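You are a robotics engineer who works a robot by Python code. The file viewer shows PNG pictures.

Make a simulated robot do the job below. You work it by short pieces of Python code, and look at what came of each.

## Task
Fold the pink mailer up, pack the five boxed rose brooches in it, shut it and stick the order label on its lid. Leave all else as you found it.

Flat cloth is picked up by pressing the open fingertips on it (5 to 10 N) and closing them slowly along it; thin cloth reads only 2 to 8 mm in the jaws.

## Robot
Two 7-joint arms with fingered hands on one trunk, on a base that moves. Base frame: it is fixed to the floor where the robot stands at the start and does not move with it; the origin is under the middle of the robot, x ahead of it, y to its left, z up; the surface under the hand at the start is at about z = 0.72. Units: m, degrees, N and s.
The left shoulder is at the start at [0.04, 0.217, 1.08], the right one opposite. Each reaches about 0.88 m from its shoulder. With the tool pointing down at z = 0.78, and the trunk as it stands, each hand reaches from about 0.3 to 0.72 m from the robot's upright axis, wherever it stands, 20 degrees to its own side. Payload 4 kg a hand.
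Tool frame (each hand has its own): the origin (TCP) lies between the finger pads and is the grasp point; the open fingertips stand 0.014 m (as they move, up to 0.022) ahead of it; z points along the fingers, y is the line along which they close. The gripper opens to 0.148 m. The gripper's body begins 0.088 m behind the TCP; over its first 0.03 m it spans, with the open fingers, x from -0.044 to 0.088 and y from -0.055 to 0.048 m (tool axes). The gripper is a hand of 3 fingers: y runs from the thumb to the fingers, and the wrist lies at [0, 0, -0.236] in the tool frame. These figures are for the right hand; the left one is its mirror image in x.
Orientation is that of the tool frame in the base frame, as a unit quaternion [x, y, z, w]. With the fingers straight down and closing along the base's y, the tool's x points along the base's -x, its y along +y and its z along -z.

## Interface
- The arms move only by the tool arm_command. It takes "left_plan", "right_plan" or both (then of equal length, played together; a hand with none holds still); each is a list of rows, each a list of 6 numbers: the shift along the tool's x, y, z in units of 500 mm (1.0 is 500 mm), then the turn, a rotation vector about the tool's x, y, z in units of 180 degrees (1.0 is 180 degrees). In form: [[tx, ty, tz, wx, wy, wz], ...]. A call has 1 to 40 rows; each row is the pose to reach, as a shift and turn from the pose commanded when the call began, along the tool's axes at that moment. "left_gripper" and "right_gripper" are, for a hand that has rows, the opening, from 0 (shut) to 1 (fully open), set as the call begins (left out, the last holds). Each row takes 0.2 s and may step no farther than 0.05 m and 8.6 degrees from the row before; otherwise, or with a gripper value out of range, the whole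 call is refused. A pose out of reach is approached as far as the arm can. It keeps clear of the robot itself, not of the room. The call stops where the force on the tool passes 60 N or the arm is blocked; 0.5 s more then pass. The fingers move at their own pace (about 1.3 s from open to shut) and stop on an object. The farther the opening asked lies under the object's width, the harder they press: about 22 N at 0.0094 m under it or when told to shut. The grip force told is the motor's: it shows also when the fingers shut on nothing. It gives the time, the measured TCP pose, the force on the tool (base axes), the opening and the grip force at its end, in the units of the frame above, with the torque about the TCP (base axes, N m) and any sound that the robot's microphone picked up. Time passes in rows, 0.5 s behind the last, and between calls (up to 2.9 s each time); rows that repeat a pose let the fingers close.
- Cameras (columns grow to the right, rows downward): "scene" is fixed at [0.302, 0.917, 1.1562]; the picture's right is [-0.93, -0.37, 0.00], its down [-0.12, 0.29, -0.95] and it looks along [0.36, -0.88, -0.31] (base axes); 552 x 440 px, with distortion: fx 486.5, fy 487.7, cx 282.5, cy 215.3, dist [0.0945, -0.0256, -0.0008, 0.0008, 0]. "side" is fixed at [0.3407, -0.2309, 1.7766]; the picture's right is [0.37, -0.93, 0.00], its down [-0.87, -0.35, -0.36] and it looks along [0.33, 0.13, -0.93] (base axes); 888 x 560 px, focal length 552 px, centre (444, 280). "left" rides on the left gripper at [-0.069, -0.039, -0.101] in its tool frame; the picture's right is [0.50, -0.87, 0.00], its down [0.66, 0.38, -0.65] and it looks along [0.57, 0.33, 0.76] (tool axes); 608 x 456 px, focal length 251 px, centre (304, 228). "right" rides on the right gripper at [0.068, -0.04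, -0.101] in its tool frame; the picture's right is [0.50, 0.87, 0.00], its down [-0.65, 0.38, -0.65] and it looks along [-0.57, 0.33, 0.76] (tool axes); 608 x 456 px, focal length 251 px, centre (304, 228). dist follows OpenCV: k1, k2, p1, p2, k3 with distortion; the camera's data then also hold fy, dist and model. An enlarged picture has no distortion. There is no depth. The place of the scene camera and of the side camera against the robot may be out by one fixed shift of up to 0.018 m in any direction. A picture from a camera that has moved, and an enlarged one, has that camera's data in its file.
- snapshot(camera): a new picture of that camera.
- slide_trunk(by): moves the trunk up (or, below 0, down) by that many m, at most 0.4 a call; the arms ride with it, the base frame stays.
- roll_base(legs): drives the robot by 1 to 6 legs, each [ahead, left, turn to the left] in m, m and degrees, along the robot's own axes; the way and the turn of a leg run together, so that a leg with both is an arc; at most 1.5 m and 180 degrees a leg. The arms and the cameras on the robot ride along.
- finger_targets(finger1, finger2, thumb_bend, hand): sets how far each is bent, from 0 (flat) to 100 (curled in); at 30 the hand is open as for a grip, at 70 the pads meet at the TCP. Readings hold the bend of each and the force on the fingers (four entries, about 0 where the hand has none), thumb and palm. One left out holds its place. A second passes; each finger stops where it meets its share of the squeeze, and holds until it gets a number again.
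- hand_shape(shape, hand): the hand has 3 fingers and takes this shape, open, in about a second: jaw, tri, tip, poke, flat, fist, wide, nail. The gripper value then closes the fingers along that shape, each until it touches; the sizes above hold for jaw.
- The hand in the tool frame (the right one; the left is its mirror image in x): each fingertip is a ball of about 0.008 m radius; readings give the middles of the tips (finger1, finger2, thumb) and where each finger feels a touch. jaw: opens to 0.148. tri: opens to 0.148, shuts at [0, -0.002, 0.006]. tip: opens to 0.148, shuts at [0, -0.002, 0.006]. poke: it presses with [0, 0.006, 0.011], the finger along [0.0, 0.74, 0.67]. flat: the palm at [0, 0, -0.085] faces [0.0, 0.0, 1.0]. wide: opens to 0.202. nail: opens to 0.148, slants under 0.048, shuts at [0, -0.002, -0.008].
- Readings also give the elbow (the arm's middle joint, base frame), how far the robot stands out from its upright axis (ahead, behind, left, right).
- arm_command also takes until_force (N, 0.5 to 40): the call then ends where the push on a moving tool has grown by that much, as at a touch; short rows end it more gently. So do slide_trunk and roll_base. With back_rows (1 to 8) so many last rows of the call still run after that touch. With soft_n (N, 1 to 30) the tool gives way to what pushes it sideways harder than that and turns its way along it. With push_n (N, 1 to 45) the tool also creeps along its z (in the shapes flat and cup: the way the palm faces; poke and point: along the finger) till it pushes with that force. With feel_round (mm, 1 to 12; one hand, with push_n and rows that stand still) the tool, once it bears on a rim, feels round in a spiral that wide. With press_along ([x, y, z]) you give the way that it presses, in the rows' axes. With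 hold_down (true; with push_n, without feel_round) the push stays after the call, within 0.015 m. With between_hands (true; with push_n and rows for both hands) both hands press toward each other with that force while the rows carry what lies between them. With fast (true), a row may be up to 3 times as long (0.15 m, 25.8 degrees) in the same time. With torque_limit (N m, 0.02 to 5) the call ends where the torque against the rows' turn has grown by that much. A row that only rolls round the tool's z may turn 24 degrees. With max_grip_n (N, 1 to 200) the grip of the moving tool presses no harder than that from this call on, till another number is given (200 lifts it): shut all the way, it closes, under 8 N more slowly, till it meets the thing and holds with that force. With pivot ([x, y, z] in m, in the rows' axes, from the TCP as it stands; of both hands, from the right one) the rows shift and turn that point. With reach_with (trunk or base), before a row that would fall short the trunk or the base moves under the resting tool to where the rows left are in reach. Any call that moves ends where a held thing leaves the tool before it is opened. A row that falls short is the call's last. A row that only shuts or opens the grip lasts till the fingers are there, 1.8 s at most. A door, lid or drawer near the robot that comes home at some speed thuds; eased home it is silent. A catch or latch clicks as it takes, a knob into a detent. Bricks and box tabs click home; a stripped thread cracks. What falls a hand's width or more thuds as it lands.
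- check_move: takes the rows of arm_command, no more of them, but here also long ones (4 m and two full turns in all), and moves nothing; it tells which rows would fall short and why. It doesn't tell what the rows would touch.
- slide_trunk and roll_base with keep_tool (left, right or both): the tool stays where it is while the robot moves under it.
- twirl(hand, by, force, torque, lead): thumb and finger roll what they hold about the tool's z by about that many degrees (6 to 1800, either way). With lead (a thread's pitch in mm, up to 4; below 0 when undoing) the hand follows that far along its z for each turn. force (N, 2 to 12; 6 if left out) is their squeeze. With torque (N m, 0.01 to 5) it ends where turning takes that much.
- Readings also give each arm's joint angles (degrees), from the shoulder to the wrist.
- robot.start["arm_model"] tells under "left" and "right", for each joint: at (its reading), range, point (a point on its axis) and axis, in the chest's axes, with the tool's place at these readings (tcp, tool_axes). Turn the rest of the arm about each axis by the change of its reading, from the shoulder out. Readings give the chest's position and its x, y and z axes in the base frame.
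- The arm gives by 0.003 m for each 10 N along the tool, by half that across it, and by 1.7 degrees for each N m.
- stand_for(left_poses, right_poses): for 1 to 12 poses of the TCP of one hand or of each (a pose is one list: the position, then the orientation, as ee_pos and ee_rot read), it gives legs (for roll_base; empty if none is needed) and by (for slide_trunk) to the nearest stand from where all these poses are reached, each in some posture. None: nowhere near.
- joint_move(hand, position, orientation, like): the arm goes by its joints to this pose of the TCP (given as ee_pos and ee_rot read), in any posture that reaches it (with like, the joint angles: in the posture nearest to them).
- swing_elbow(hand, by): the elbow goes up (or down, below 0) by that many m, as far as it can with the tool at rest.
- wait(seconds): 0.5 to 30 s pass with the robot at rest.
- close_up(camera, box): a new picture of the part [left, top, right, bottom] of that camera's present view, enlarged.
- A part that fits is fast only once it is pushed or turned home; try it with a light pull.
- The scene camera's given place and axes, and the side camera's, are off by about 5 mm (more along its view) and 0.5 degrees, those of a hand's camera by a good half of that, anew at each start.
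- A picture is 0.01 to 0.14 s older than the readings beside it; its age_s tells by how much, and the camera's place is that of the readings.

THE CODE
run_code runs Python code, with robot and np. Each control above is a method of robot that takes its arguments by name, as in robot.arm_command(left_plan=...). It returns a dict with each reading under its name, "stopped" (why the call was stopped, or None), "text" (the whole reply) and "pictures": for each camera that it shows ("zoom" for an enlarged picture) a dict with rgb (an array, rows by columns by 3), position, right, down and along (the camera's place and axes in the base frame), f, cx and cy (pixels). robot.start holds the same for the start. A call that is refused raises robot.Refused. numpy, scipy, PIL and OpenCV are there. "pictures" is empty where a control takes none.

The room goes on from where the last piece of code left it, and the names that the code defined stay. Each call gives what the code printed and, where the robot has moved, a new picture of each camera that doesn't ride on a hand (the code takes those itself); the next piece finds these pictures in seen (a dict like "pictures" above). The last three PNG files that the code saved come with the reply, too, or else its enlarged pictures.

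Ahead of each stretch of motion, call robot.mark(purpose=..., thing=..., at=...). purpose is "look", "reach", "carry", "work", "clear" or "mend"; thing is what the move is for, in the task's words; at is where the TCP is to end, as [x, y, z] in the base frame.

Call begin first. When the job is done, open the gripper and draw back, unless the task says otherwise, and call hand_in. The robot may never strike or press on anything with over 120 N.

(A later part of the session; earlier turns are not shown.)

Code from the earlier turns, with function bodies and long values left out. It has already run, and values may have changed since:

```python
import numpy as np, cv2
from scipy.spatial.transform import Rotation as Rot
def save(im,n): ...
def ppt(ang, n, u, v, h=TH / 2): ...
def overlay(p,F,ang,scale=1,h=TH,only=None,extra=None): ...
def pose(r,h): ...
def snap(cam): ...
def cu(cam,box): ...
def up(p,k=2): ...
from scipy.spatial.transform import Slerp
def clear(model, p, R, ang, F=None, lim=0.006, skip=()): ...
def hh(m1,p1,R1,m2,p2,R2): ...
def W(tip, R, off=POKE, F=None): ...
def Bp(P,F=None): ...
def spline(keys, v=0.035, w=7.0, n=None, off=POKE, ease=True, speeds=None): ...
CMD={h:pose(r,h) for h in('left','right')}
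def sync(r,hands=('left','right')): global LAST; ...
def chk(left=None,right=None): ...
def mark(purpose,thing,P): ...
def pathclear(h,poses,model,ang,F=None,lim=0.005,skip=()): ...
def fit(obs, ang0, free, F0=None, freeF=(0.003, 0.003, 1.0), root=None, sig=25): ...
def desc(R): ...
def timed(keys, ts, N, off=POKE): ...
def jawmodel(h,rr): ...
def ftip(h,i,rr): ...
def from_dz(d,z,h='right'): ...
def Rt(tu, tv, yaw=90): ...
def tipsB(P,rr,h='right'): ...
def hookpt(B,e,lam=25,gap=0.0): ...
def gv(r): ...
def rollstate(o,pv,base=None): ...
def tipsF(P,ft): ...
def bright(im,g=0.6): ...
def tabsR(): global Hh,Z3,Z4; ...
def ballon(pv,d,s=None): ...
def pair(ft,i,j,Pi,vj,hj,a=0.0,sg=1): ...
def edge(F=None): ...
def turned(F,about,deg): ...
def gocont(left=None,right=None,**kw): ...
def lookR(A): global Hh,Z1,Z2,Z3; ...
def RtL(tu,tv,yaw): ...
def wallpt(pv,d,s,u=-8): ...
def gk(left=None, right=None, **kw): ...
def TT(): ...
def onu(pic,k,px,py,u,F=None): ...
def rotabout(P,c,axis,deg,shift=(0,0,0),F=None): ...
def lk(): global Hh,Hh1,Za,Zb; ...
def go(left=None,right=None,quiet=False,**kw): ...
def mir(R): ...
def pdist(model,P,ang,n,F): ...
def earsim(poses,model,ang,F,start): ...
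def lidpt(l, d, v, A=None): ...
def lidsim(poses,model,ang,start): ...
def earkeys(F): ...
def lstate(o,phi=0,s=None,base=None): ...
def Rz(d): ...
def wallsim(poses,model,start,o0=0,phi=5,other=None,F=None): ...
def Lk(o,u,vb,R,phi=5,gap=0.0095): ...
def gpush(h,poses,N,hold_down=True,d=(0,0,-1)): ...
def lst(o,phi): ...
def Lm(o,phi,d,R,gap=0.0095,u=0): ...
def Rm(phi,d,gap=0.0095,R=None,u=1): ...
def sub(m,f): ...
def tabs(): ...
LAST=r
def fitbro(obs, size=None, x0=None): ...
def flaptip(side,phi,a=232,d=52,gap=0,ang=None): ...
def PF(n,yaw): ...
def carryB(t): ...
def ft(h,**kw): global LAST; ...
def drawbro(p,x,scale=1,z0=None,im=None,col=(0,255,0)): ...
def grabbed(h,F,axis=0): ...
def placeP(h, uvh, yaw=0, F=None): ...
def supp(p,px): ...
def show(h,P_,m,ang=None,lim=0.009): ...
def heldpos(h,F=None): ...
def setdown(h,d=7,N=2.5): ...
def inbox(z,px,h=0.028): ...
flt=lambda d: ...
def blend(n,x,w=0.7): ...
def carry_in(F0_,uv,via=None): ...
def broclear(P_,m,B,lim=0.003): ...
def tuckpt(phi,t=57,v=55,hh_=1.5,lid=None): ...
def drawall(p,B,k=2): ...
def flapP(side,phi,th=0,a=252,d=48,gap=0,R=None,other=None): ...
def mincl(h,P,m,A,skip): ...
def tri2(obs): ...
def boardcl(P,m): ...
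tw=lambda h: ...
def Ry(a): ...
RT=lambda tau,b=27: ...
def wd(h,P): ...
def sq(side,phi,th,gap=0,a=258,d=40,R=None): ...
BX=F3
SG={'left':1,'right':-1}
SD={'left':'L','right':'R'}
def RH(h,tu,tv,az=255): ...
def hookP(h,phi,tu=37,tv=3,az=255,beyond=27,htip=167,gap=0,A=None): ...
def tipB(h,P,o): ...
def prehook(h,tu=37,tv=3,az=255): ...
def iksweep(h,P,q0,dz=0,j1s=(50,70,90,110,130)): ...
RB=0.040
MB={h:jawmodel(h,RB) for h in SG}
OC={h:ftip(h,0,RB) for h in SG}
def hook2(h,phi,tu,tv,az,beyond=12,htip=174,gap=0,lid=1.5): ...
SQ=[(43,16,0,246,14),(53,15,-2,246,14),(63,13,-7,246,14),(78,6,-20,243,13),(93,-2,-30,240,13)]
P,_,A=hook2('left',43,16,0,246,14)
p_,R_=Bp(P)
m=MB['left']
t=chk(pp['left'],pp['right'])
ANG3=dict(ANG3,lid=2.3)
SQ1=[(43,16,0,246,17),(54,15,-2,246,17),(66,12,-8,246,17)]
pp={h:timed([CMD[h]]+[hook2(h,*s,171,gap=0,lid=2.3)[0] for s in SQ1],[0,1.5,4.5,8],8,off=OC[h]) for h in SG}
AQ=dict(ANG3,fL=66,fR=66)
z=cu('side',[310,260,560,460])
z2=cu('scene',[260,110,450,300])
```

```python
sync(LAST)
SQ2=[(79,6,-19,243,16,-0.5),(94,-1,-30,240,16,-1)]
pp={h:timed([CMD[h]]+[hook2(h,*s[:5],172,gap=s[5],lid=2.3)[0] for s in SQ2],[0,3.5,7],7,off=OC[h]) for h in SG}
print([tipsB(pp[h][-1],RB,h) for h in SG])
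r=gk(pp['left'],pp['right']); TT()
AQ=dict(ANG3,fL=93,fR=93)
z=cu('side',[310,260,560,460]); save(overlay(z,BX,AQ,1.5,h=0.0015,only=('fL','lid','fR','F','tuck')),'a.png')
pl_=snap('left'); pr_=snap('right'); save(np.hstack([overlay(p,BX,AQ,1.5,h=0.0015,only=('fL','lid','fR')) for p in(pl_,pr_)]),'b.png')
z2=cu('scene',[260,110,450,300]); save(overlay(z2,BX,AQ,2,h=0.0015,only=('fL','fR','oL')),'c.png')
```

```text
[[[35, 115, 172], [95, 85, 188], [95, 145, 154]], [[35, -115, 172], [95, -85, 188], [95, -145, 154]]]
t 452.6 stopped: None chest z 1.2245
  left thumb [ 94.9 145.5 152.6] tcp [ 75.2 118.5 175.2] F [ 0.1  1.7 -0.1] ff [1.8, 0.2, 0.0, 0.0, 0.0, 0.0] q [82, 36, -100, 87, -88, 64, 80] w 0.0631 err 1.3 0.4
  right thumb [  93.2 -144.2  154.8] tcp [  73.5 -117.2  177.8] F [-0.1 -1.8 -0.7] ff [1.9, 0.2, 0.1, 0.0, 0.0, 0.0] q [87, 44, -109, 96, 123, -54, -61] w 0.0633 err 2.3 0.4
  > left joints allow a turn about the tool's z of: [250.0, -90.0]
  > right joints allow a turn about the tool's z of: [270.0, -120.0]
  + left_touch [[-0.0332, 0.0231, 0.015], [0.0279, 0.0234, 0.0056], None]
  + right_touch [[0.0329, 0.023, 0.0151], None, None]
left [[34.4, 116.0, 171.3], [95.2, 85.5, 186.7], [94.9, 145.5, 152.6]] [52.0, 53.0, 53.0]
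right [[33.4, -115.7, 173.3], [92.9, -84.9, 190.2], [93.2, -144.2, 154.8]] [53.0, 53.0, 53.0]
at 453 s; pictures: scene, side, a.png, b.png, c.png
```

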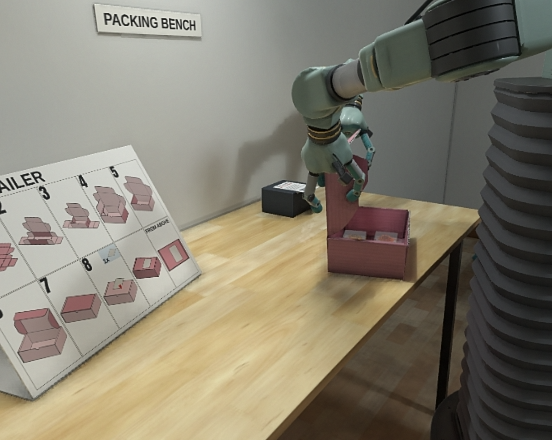

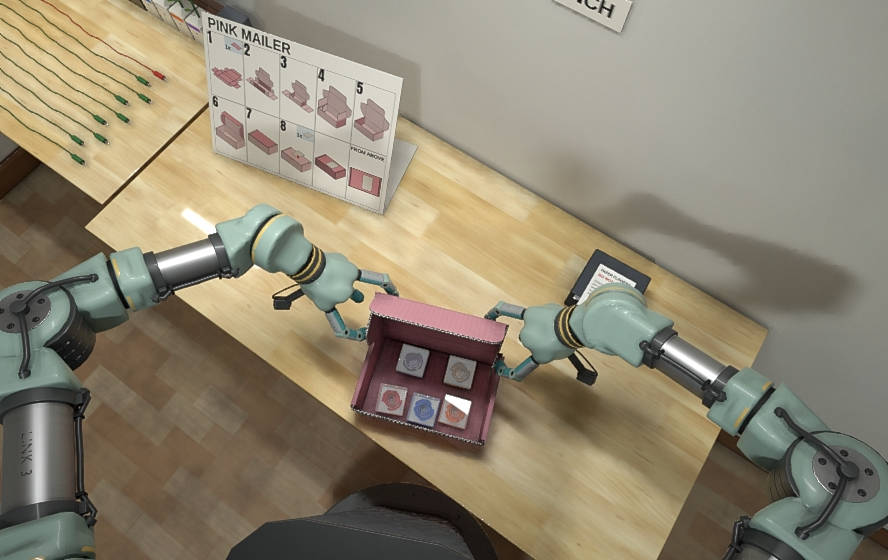

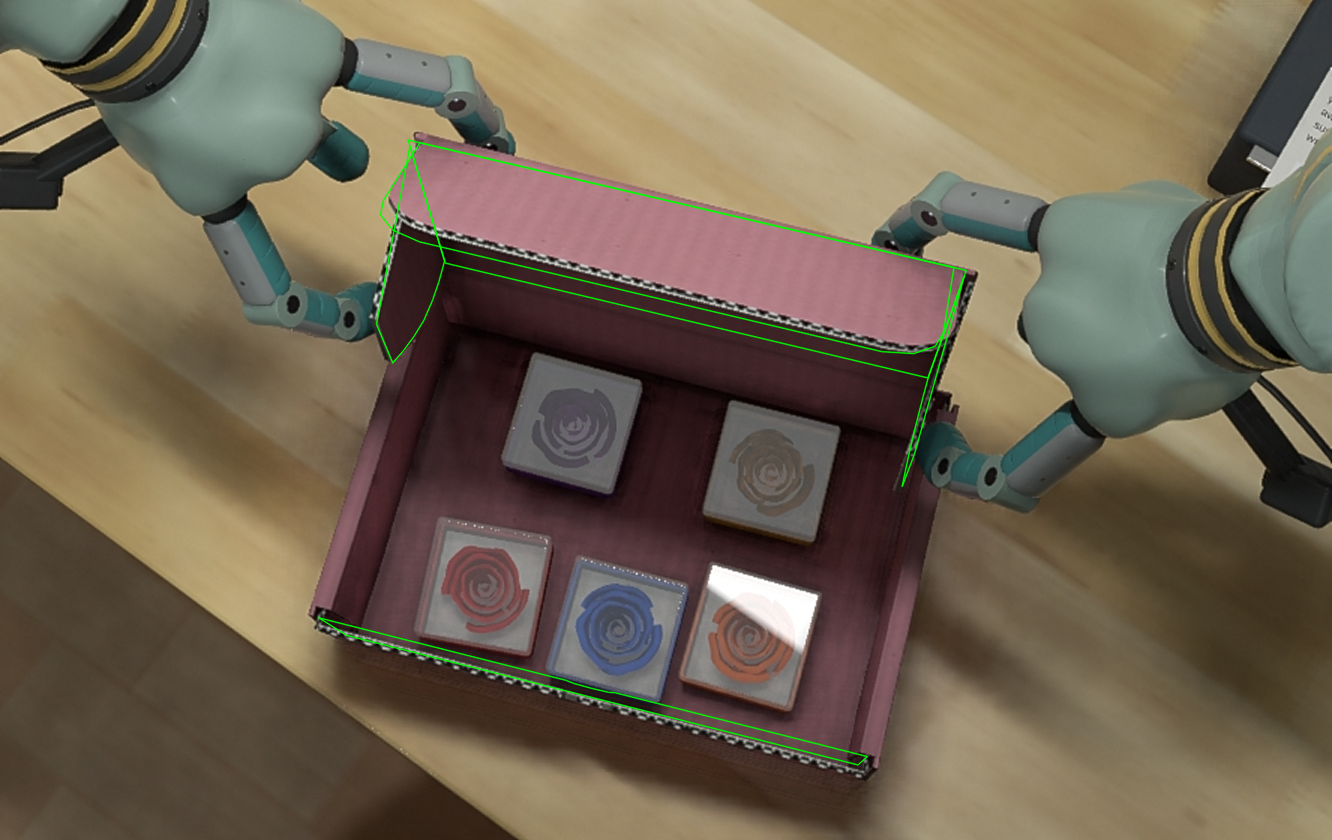

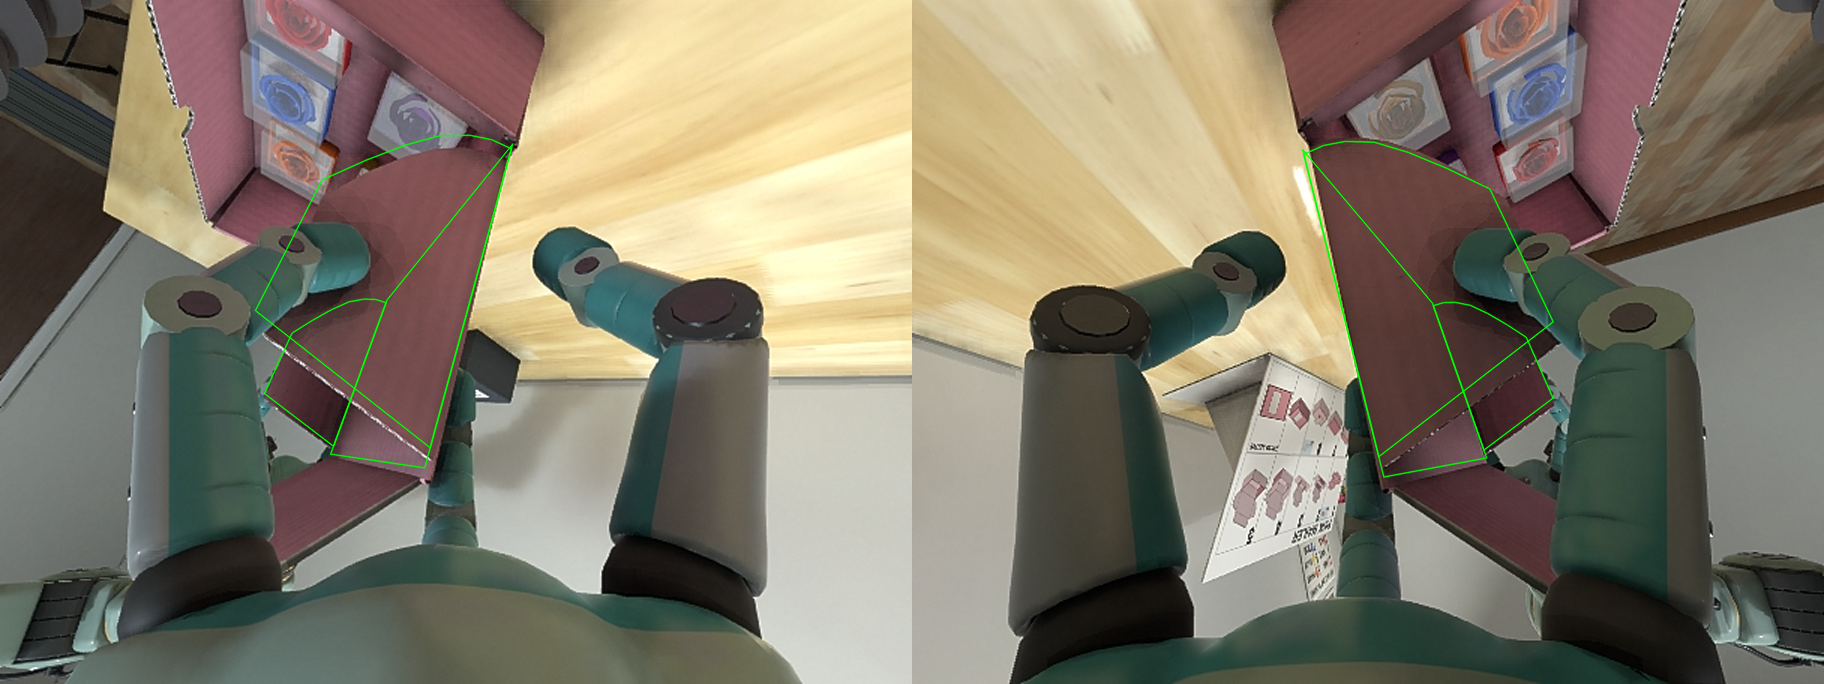

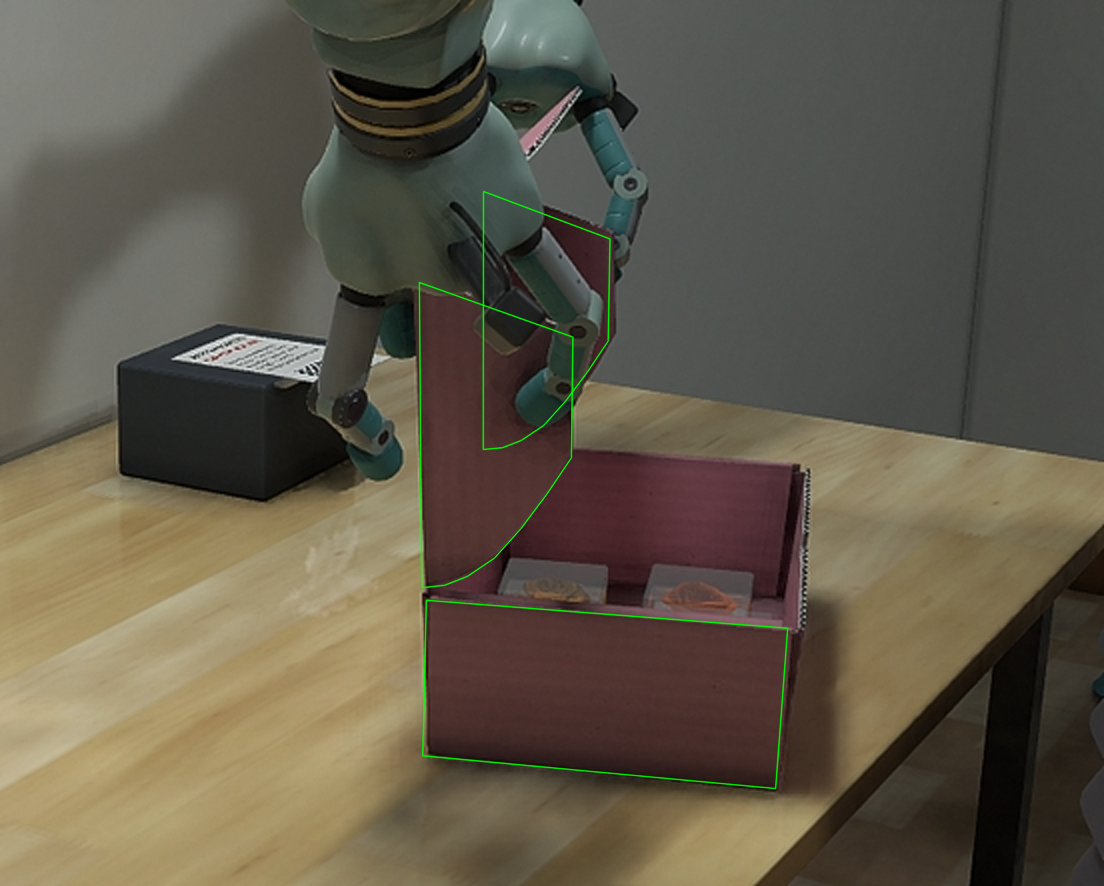

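```python
obs=[(z,1.5,'lid',298.5,108.7,1.5,415,134),(z,1.5,'lid',298.5,-108.7,1.5,976,271),(z,1.5,'F',-150.6,117,1.5,316,625),(z,1.5,'F',-150.6,-117,1.5,871,773),(z2,2,'lid',150,108.7,1.5,425,593),(z2,2,'base',76.3,120,0,428,756),(z2,2,'base',-76.3,120,0,780,790),(z,1.5,'fL',268.7,174,1.5,378,322),(z,1.5,'fR',215,-174,1.5,896,492)]
F4,A4,_=fit(obs,dict(ANG3,fL=93,fR=93),['B','lid','fL','fR'],freeF=(0.05,0.05,10))
BX=F4; ANG4=A4; sync(LAST)
O_=ppt(A4,'lid',0.150,0)*1000; th0=A4['B']+A4['lid']-90; print('O',O_.round(1),'th0',th0); TT()
def rotO(p,a): return O_*[1,0,1]+Ry(-a).T@(p-O_*[1,0,1]) if 0 else O_*[1,0,1]+Ry(a)@(p-O_*[1,0,1])
print(rotO(np.array([80,0,175.]),30))
def lowP(h,th):
    a0=tipB(h,CMD[h],OC[h]); al=np.interp(th,[th0,15,35,53,60],[0,1,5,22,29]); return W(rotO(a0,th-th0),Ry(al)@Bp(CMD[h])[1],OC[h])
ths=np.linspace(th0,53,9)
for h in SG:
    for th in ths[::2]:
        P=lowP(h,th); A=dict(A4,lid=th+90-A4['B']); print(h,round(th),tipsB(P,RB,h),show(h,P,MB[h],A,0.006),{k:v for k,v in clear(MB[h],*Bp(P),A,lim=0.012).items() if k[0] in 'os'},wd(h,P))
pp={h:spline([CMD[h]]+[lowP(h,th) for th in ths[1:]],n=16,off=OC[h],v=0.01) for h in SG}
print(chk(pp['left'],pp['right'])[:200])
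```

```text
shift [-4.3 -1.8  0. ] turn -0.73 {'B': 84.9, 'lid': 2.0, 'fR': 96.5, 'F': 87.5, 'eFR': 90.0, 'eBR': 90.0, 'eFL': 90.0, 'eBL': 90.0, 'oR': 90.0, 'sR': 82.0, 'iR': 98.0, 'oL': 90.0, 'sL': 80.0, 'iL': 100.0, 'fL': 91.6, 'tuck': 49.5} res mm [0.9, 0.8, -0.9, 0.8, 1.1, -0.0, -1.9, -0.6, 0.4, -0.3, 2.1, 0.5, -0.4, 0.5, 0.2, -1.0, 0.3, -1.0]
O [82.8  0.  74.9] th0 -3.129677910947109
left [[37.2, 118.3, 171.3], [98.4, 88.6, 186.7], [97.4, 148.5, 152.6]] [52.0, 53.0, 53.0]
right [[39.2, -113.4, 173.3], [98.3, -81.9, 190.2], [99.3, -141.1, 154.8]] [53.0, 53.0, 53.0]
[ 30.33528134   0.         160.1694261 ]
left -3 [[38, 118, 171], [99, 89, 187], [97, 149, 152]] {'lid:f2dist': -0.6, 'lid:f2tip': -1.3, 'lid:f2mid': 2.4, 'fL:f1dist': 2.0, 'fL:f1tip': -0.6} {} 0.516
left 11 [[16, 118, 157], [77, 89, 174], [75, 149, 139]] {'lid:f2dist': 3.4, 'lid:f2tip': 1.6, 'fL:f1dist': 1.9, 'fL:f1tip': -0.6} {} 0.496
left 25 [[-2, 118, 138], [58, 89, 158], [58, 149, 123]] {'lid:f2dist': 4.0, 'lid:f2tip': 1.3, 'fL:f1dist': 1.9, 'fL:f1tip': -0.6} {} 0.476
left 39 [[-15, 118, 116], [43, 89, 141], [47, 149, 107]] {'lid:f2dist': 2.9, 'lid:f2tip': -0.5, 'fL:f1dist': 1.9, 'fL:f1tip': -0.6} {} 0.452
left 53 [[-22, 118, 91], [28, 89, 129], [40, 149, 96]] {'lid:f2dist': 2.7, 'lid:f2tip': -0.7, 'sL:f1tip': 3.0, 'iL:f1tip': 4.2, 'fL:f1dist': 1.9, 'fL:f1tip': -0.6} {'oL:f1dist': 8.5, 'oL:f1tip': 5.1, 'sL:f1dist': 6.8, 'sL:f1tip': 3.0} 0.414
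right -3 [[39, -112, 173], [99, -81, 190], [100, -141, 155]] {'lid:f2dist': -0.7, 'lid:f2tip': -1.4, 'lid:f2mid': 2.4, 'tuck:f2mid': 5.8, 'fR:f1dist': 0.9, 'fR:f1tip': -1.8} {} 0.483
right 11 [[17, -112, 160], [76, -81, 177], [77, -141, 142]] {'lid:f2dist': 3.4, 'lid:f2tip': 1.6, 'fR:f1dist': 0.8, 'fR:f1tip': -1.8} {} 0.462
right 25 [[-2, -112, 141], [57, -81, 161], [59, -141, 126]] {'lid:f2dist': 4.2, 'lid:f2tip': 1.4, 'fR:f1dist': 0.7, 'fR:f1tip': -1.8} {} 0.443
right 39 [[-16, -112, 119], [41, -81, 144], [47, -141, 110]] {'lid:f2dist': 3.1, 'lid:f2tip': -0.2, 'fR:f1dist': 0.6, 'fR:f1tip': -1.8} {} 0.418
right 53 [[-23, -112, 94], [26, -81, 131], [40, -141, 99]] {'lid:f2dist': 2.9, 'lid:f2tip': -0.5, 'sR:f1tip': 5.2, 'fR:f1dist': 0.6, 'fR:f1tip': -1.8} {'oR:f1dist': 11.2, 'oR:f1tip': 8.6, 'sR:f1dist': 8.6, 'sR:f1tip': 5.2} 0.381
every row is in reach
left fingertips at the last pose, as now bent (base frame): [[0.473, -0.034, 0.809], [0.526, -0.057, 0.847], [0.531, 0.004, 0.815]]
right fingertips at the last pose, as now bent
at 453 s; pictures: scene, side
```

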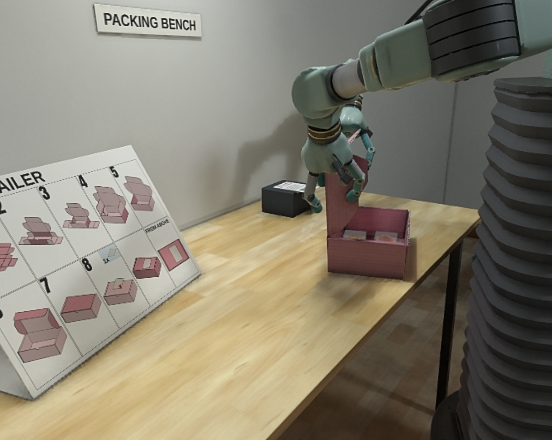

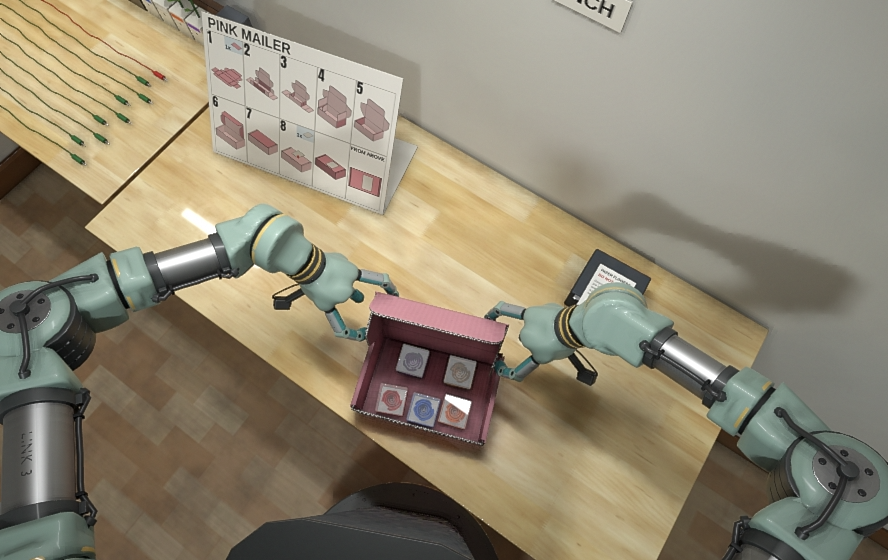

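```python
def lowP2(h,th):
    P=lowP(h,th); return (P[0]+BX.d(np.array([0,-0.0015 if h=='left' else 0,0])),P[1])
pp={h:spline([CMD[h]]+[lowP2(h,th) for th in ths[1:]],n=18,off=OC[h],v=0.01) for h in SG}
mark('work','lid of the pink mailer',pp['left'][-1])
r=gk(pp['left'],pp['right'],until_force=8); TT()
AQ=dict(ANG4,lid=53+90-ANG4['B'])
z=cu('side',[310,260,560,460]); save(overlay(z,BX,AQ,1.5,h=0.0015,only=('fL','lid','fR','F','tuck')),'a.png')
pl_=snap('left'); pr_=snap('right'); save(np.hstack([up(p,1.5) for p in(pl_,pr_)]),'b.png')
z2=cu('scene',[270,130,450,300]); save(overlay(z2,BX,AQ,2,h=0.0015,only=('fL','lid','tuck','oL')),'c.png')
```

```text
t 457.6 stopped: None chest z 1.2264
  left thumb [ 40.7 148.1  96.4] tcp [ 14.1 121.  110. ] F [1.  1.5 2.6] ff [1.1, 2.9, 0.0, 0.0, 0.0, 0.0] q [69, 47, -103, 113, -136, 41, 118] w 0.064 err 1.3 0.4
  right thumb [  38.4 -139.9  100.4] tcp [  11.3 -113.   114.1] F [ 0.9 -1.6  2.7] ff [1.4, 2.3, 0.0, 0.0, 0.0, 0.0] q [71, 52, -108, 121, 52, -44, -21] w 0.0639 err 2.2 0.3
  > left joints allow a turn about the tool's z of: [340.0, -120.0]
  > right joints allow a turn about the tool's z of: [210.0, -200.0]
  + left_touch [[-0.0317, 0.0246, 0.0148], [0.0312, 0.0223, 0.0098], None]
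  + right_touch [[0.0332, 0.0233, 0.015], [-0.0296, 0.0228, 0.0112], None]
left [[-21.0, 117.8, 91.4], [28.8, 88.3, 128.8], [40.7, 148.1, 96.4]] [53.0, 52.0, 53.0]
right [[-24.9, -111.0, 94.4], [26.0, -79.5, 132.0], [38.4, -139.9, 100.4]] [53.0, 53.0, 53.0]
at 458 s; pictures: scene, side, a.png, b.png, c.png
```

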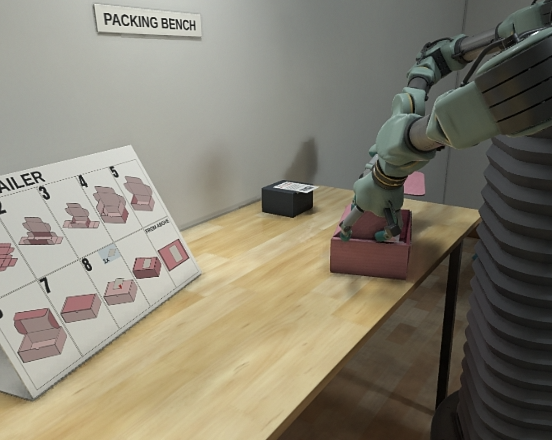

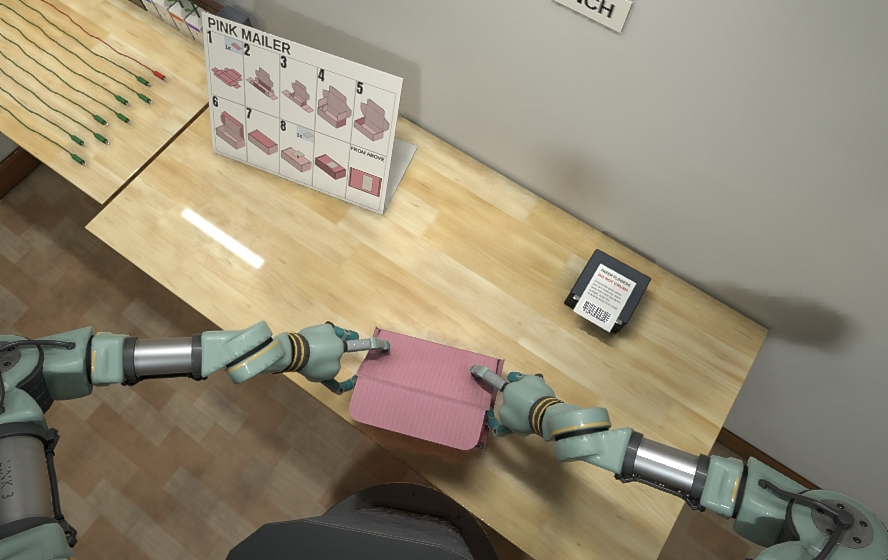

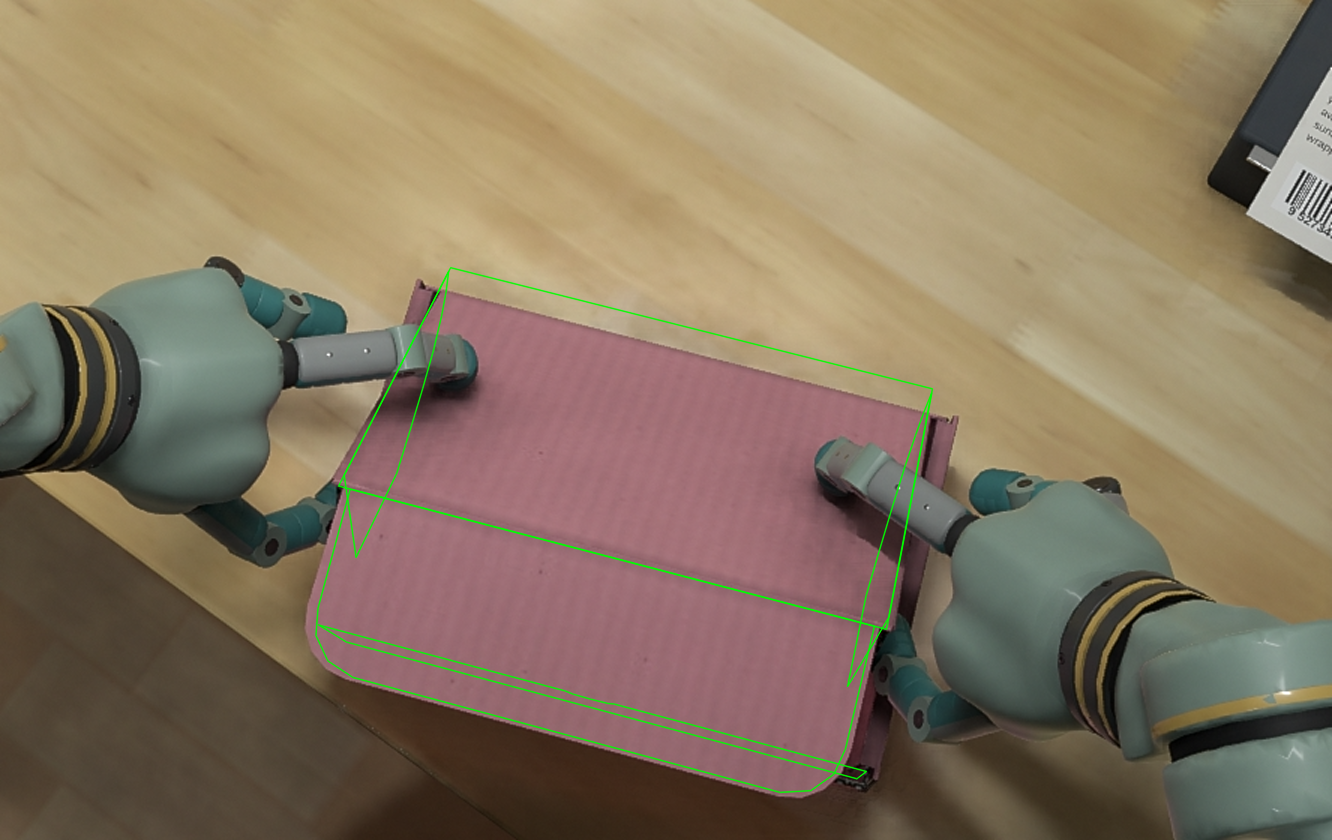

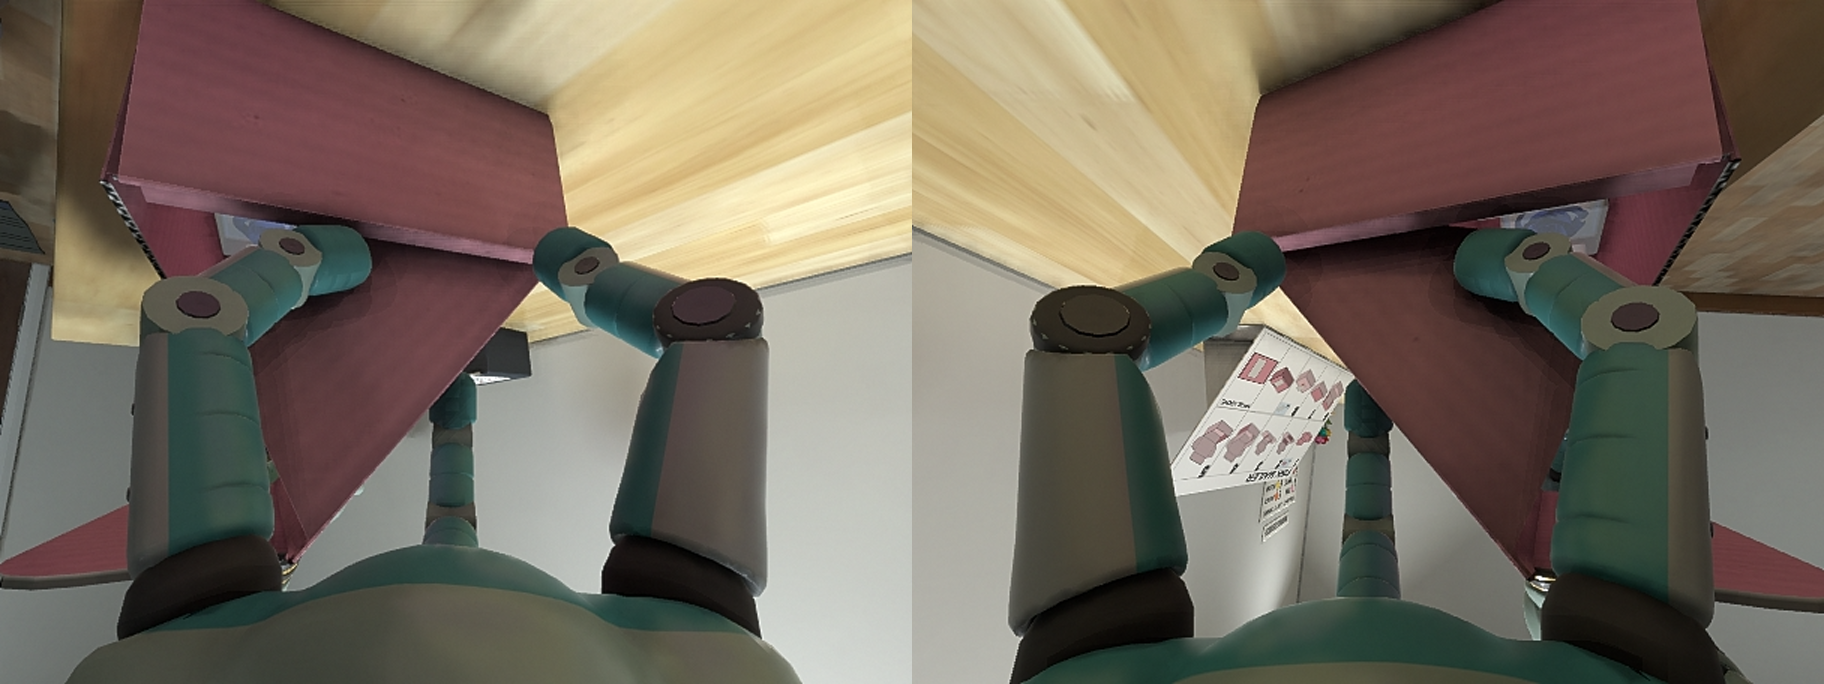

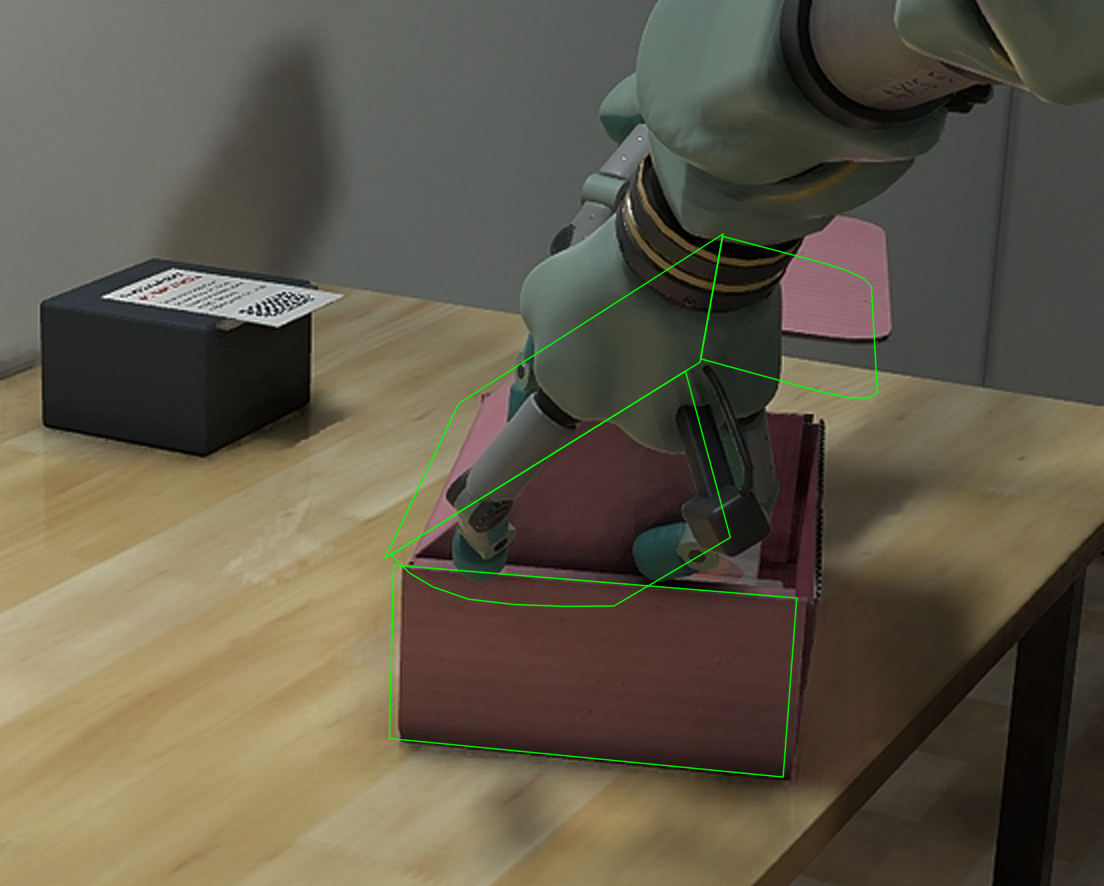

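```python
obs=[(z,1.5,'lid',298.5,108.7,0,337,486),(z,1.5,'lid',298.5,-108.7,0,893,628),(z,1.5,'F',-150.6,-117,1.5,872,783),(z,1.5,'lid',150,108.7,0,440,290),(z,1.5,'lid',150,-108.7,0,926,414),(z,1.5,'tuck',366.5,0,0,572,740),(z2,2,'base',76.3,120,0,400,741),(z2,2,'base',-76.3,120,0,791,779),(z2,2,'tuck',366.5,84,0,889,332),(z2,2,'tuck',345,104,0,857,339),(z2,2,'F',-150.6,117,1.5,816,598)]
F5,A5,_=fit(obs,dict(ANG4,B=90,lid=48,fL=90,fR=90),['B','lid','tuck','F'],freeF=(0.05,0.05,10))
BX=F5; ANG5=A5; sync(LAST); TT(); O_=ppt(A5,'lid',0.150,0)*1000; print('O',O_.round(1),edge())
M=0
for h in SG:
    F=BX.R.T@np.array(LAST[h+'_force']); m=BX.R.T@np.array(LAST[h+'_moment']); r_=BX.l(pose(LAST,h)[0])-O_/1000; M+=(m+np.cross(r_,F))[1]
print('lid moment',M)
save(overlay(z,BX,A5,1.5,h=0.0,only=('lid','F','tuck')),'a.png'); save(overlay(z2,BX,A5,2,h=0.0,only=('fL','lid','tuck','oL','F')),'c.png')
```

```text
shift [-2.5 -1.5  0. ] turn 0.51 {'B': 92.9, 'lid': 43.9, 'fR': 90.0, 'F': 86.0, 'eFR': 90.0, 'eBR': 90.0, 'eFL': 90.0, 'eBL': 90.0, 'oR': 90.0, 'sR': 82.0, 'iR': 98.0, 'oL': 90.0, 'sL': 80.0, 'iL': 100.0, 'fL': 90.0, 'tuck': 47.6} res mm [-0.3, 0.1, 0.3, -0.5, -0.9, -0.5, 1.7, 2.0, 1.4, -0.6, -2.8, 0.2, 0.7, 0.5, -0.8, -0.1, 2.4, 0.2, -7.1, -0.1, 0.4, -0.4]
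left [[-17.4, 119.5, 91.4], [32.1, 89.6, 128.8], [44.6, 149.3, 96.4]] [53.0, 52.0, 53.0]
right [[-23.3, -109.2, 94.4], [27.8, -78.2, 132.0], [39.7, -138.7, 100.4]] [53.0, 53.0, 53.0]
O [72.5  0.  75.1] [-171, -131, -92, -46]
lid moment 0.3277965254787647
at 458 s; pictures: a.png, c.png
```

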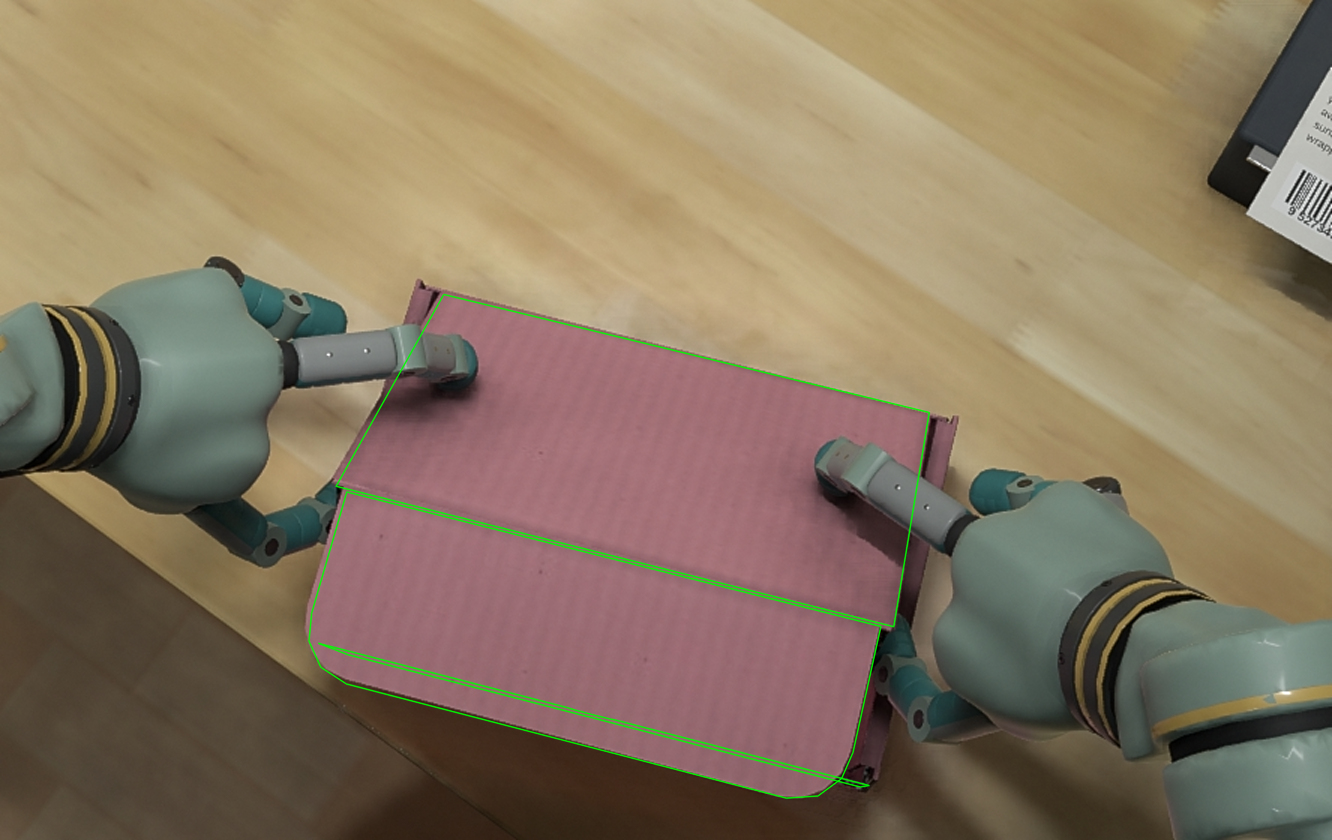

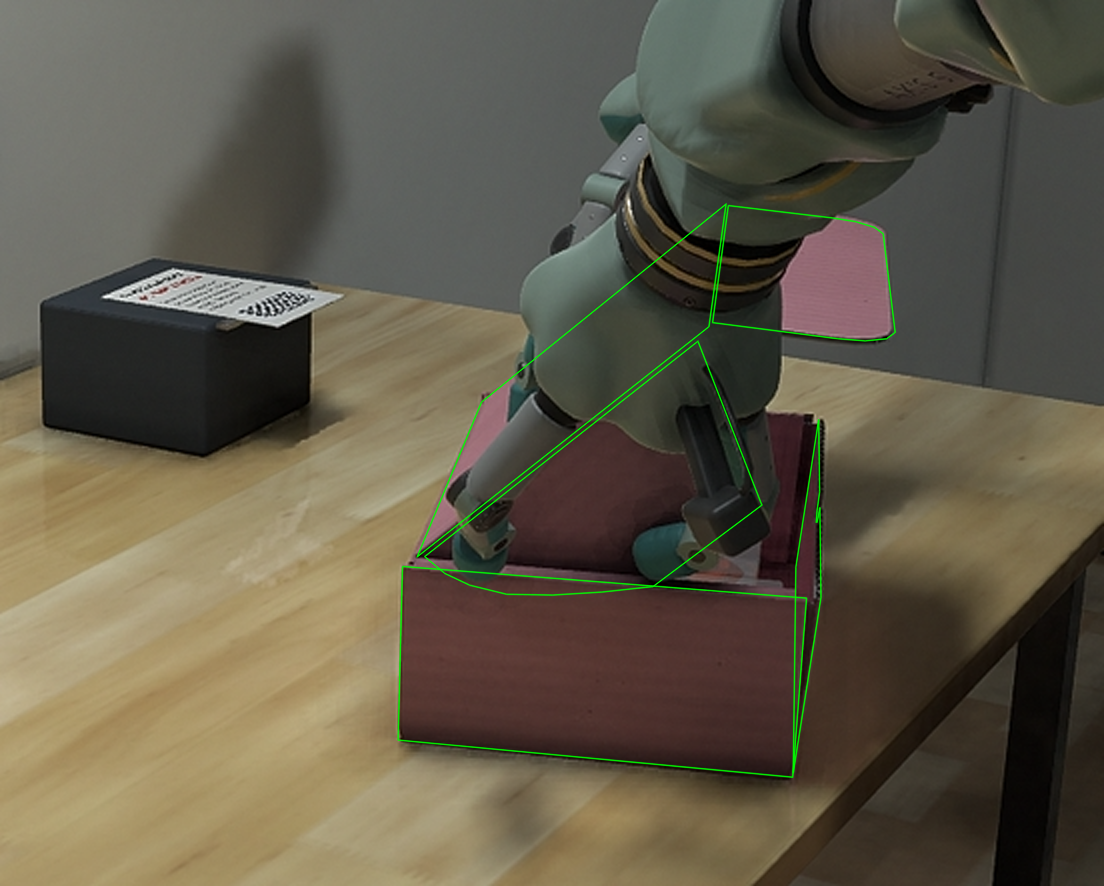

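```python
RC=0.050; MC=jawmodel('right',RC); OE=ftip('right',0,RC)
def lidpt(th,s,d): # lid frame -> box frame (mm)
    a=np.radians(th); return np.array([O_[0]-s*np.sin(a)-d*np.cos(a),0,O_[2]+s*np.cos(a)-d*np.sin(a)])
def tuckP(th,phi,t=40,gapA=0,gapL=0,v=-5,rad=10.5):
    f=np.radians(phi); sA=148.5+t*np.cos(f)+(rad+gapA)*np.sin(f); dA=t*np.sin(f)-(rad+gapA)*np.cos(f)
    tau=np.degrees(np.arcsin((dA+rad+gapL)/(1500*RC)))-(90-th)
    return W(lidpt(th,sA,dA)+[0,v,0],Rt(tau,0,120),OE)
def AA(th,phi): return dict(ANG5,lid=th+90-ANG5['B'],tuck=phi)
for th,phi in[(47,48),(57,48),(58,75),(58,107),(67,104)]:
    P=tuckP(th,phi); print(th,phi,tipsB(P,RC),desc(Bp(P)[1]),show('right',P,MC,AA(th,phi),0.005),wd('right',P),hh(MC,*Bp(P),MB['left'],*Bp(CMD['left'])))
R0=Bp(CMD['right'])[1]; Ph=tuckP(47,48,gapA=8,gapL=6); Re=Bp(Ph)[1]; sl=Slerp([0,1],Rot.from_matrix([R0,Re])); a0=tipB('right',CMD['right'],OE); print(a0)
kr=[CMD['right'],W(a0+[-2,-20,18],sl(0.08).as_matrix(),OE),W((-45,-138,175),sl(0.5).as_matrix(),OE),W((-68,-85,205),sl(0.85).as_matrix(),OE),Ph]
pr=spline(kr,speeds=[0.014,0.028,0.028,0.025],w=7,off=OE)
print(len(pr),pathclear('right',pr,MC,AA(47,48),lim=0.008),pathclear('right',pr,MC,AA(43,48),lim=0.003)); print(chk(right=pr)[:100])
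```

```text
47 48 [[-77, -5, 183], [-5, 38, 162], [-5, -48, 162]] [120, 180, 17] {'lid:f2dist': 4.3, 'lid:f2tip': -0.5, 'lid:thtip': -0.5, 'lid:thdist': 4.3, 'tuck:f1dist': 4.7, 'tuck:f1tip': -0.5} 0.488 (33, 'f2prox', 'f2prox')
57 48 [[-93, -5, 156], [-19, 38, 147], [-19, -48, 147]] [120, 180, 7] {'lid:f2dist': 4.3, 'lid:f2tip': -0.5, 'lid:thtip': -0.5, 'lid:thdist': 4.3, 'tuck:f1dist': 4.7, 'tuck:f1tip': -0.5} 0.444 (36, 'f2prox', 'f2prox')
58 75 [[-90, -5, 134], [-15, 38, 142], [-15, -48, 142]] [120, 0, 6] {'lid:f2dist': 3.9, 'lid:f2tip': -0.5, 'lid:thtip': -0.5, 'lid:thdist': 3.9, 'tuck:f1dist': 4.2, 'tuck:f1tip': -0.5} 0.406 (40, 'f2prox', 'f2prox')
58 107 [[-74, -5, 118], [0, 38, 133], [0, -48, 133]] [120, 0, 12] {'lid:f2dist': 3.6, 'lid:f2tip': -0.5, 'lid:thtip': -0.5, 'lid:thdist': 3.6, 'tuck:f1dist': 2.7, 'tuck:f1tip': -0.5} 0.405 (33, 'f2prox', 'f2prox')
67 104 [[-81, -5, 95], [-11, 38, 122], [-11, -48, 122]] [120, 0, 21] {'lid:f2dist': 3.6, 'lid:f2tip': -0.5, 'lid:thtip': -0.5, 'lid:thdist': 3.6, 'tuck:f1dist': 2.9, 'tuck:f1tip': -0.5} 0.382 (45, 'f2prox', 'f2prox')
[ -31.98887239 -109.24207051   91.3880986 ]
13 {'lid:f2tip': (5.5, 12), 'oR:f1tip': (7.7, 0), 'sR:f1tip': (4.6, 0), 'iR:f1tip': (6.1, 0), 'fR:f1dist': (-3.7, 0), 'fR:f1tip': (-6.2, 0), 'fR:f1mid': (4.9, 0), 'lid:thtip': (5.5, 12), 'tuck:f1tip': (7.5, 12)} {'lid:f2tip': (-3.1, 12), 'fR:f1dist': (-3.7, 0), 'fR:f1tip': (-6.2, 0), 'lid:thtip': (-3.1, 12), 'tuck:f1tip': (-2.5, 12), 'lid:f2dist': (1.6, 12), 'lid:thdist': (1.6, 12), 'tuck:f1dist': (2.7, 12)}
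every row is in reach
right fingertips at the last pose, as now bent (base frame): [[0.442, -0.166,
at 458 s; pictures: scene, side
```

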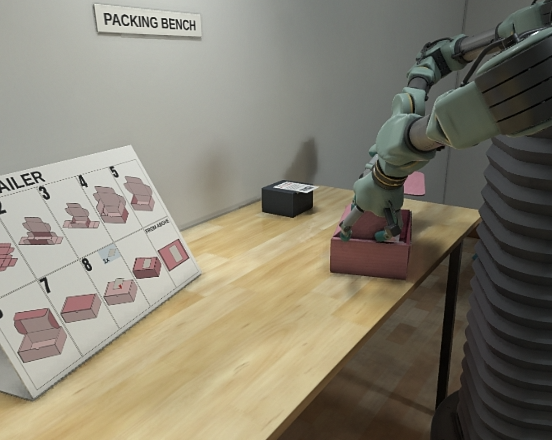

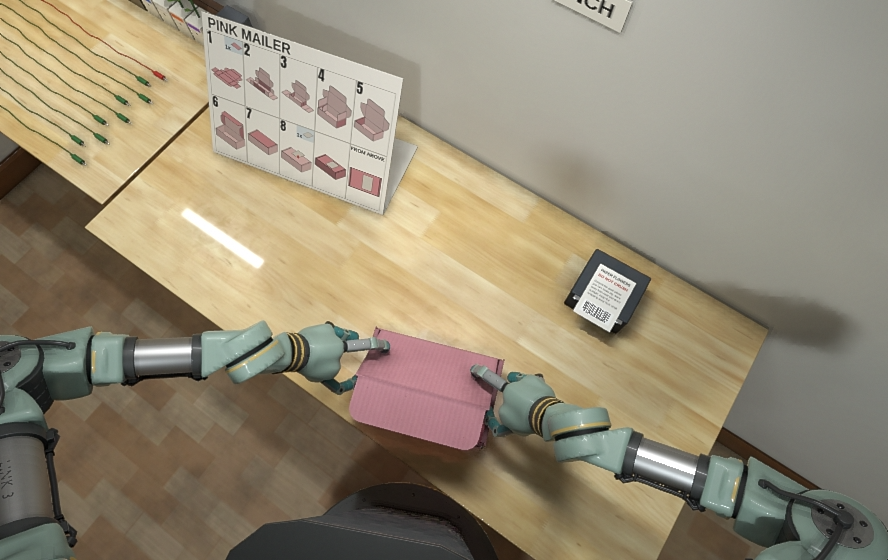

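```python
kr[-1]=tuckP(47,48,gapA=14,gapL=11); kr[3]=W((-66,-85,212),sl(0.85).as_matrix(),OE)
pr=spline(kr,speeds=[0.014,0.028,0.028,0.025],w=7,off=OE)
mark('reach','lid and tuck of the pink mailer',pr[-1])
r=gk(right=pr,right_gripper=gv(RC)); TT()
z=cu('side',[310,260,560,460]); save(overlay(z,BX,ANG5,1.5,h=0.0,only=('lid','F','tuck')),'a.png')
pl_=snap('left'); pr_=snap('right'); save(np.hstack([overlay(p,BX,ANG5,1.5,h=0,only=('lid','F','tuck')) for p in(pl_,pr_)]),'b.png')
z2=cu('scene',[270,130,450,300]); save(overlay(z2,BX,ANG5,2,h=0.0,only=('fL','lid','tuck','oL')),'c.png')
```

```text
t 461.6 stopped: None chest z 1.2255
  left thumb [ 43.9 148.9  96.8] tcp [ 17.  122.1 110.4] F [ 0.8 -0.   2.7] ff [1.1, 2.9, 0.0, 0.0, 0.0, 0.0] q [69, 47, -102, 113, -136, 41, 118] w 0.0635 err 0.9 0.2
  right thumb [ -3.1 -49.  176.3] tcp [-25.9  -5.6 189.6] F [-1.2  0.6 -0.9] ff [0.0, 0.0, 0.0, 0.0, 0.0, 0.0] q [100, 12, -121, 97, 135, -74, -23] w 0.0839 err 2.4 0.3
  > right joints allow a turn about the tool's z of: [220.0, -200.0]
  + left_touch [[-0.0328, 0.024, 0.0153], [0.0293, 0.0238, 0.0113], None]
left [[-18.5, 119.0, 90.8], [31.3, 89.2, 129.3], [43.9, 148.9, 96.8]] [53.0, 53.0, 53.0]
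right [[-76.1, -6.1, 196.9], [-2.8, 38.6, 177.0], [-3.1, -49.0, 176.3]] [47.0, 47.0, 47.0]
at 462 s; pictures: scene, side, a.png, b.png, c.png
```

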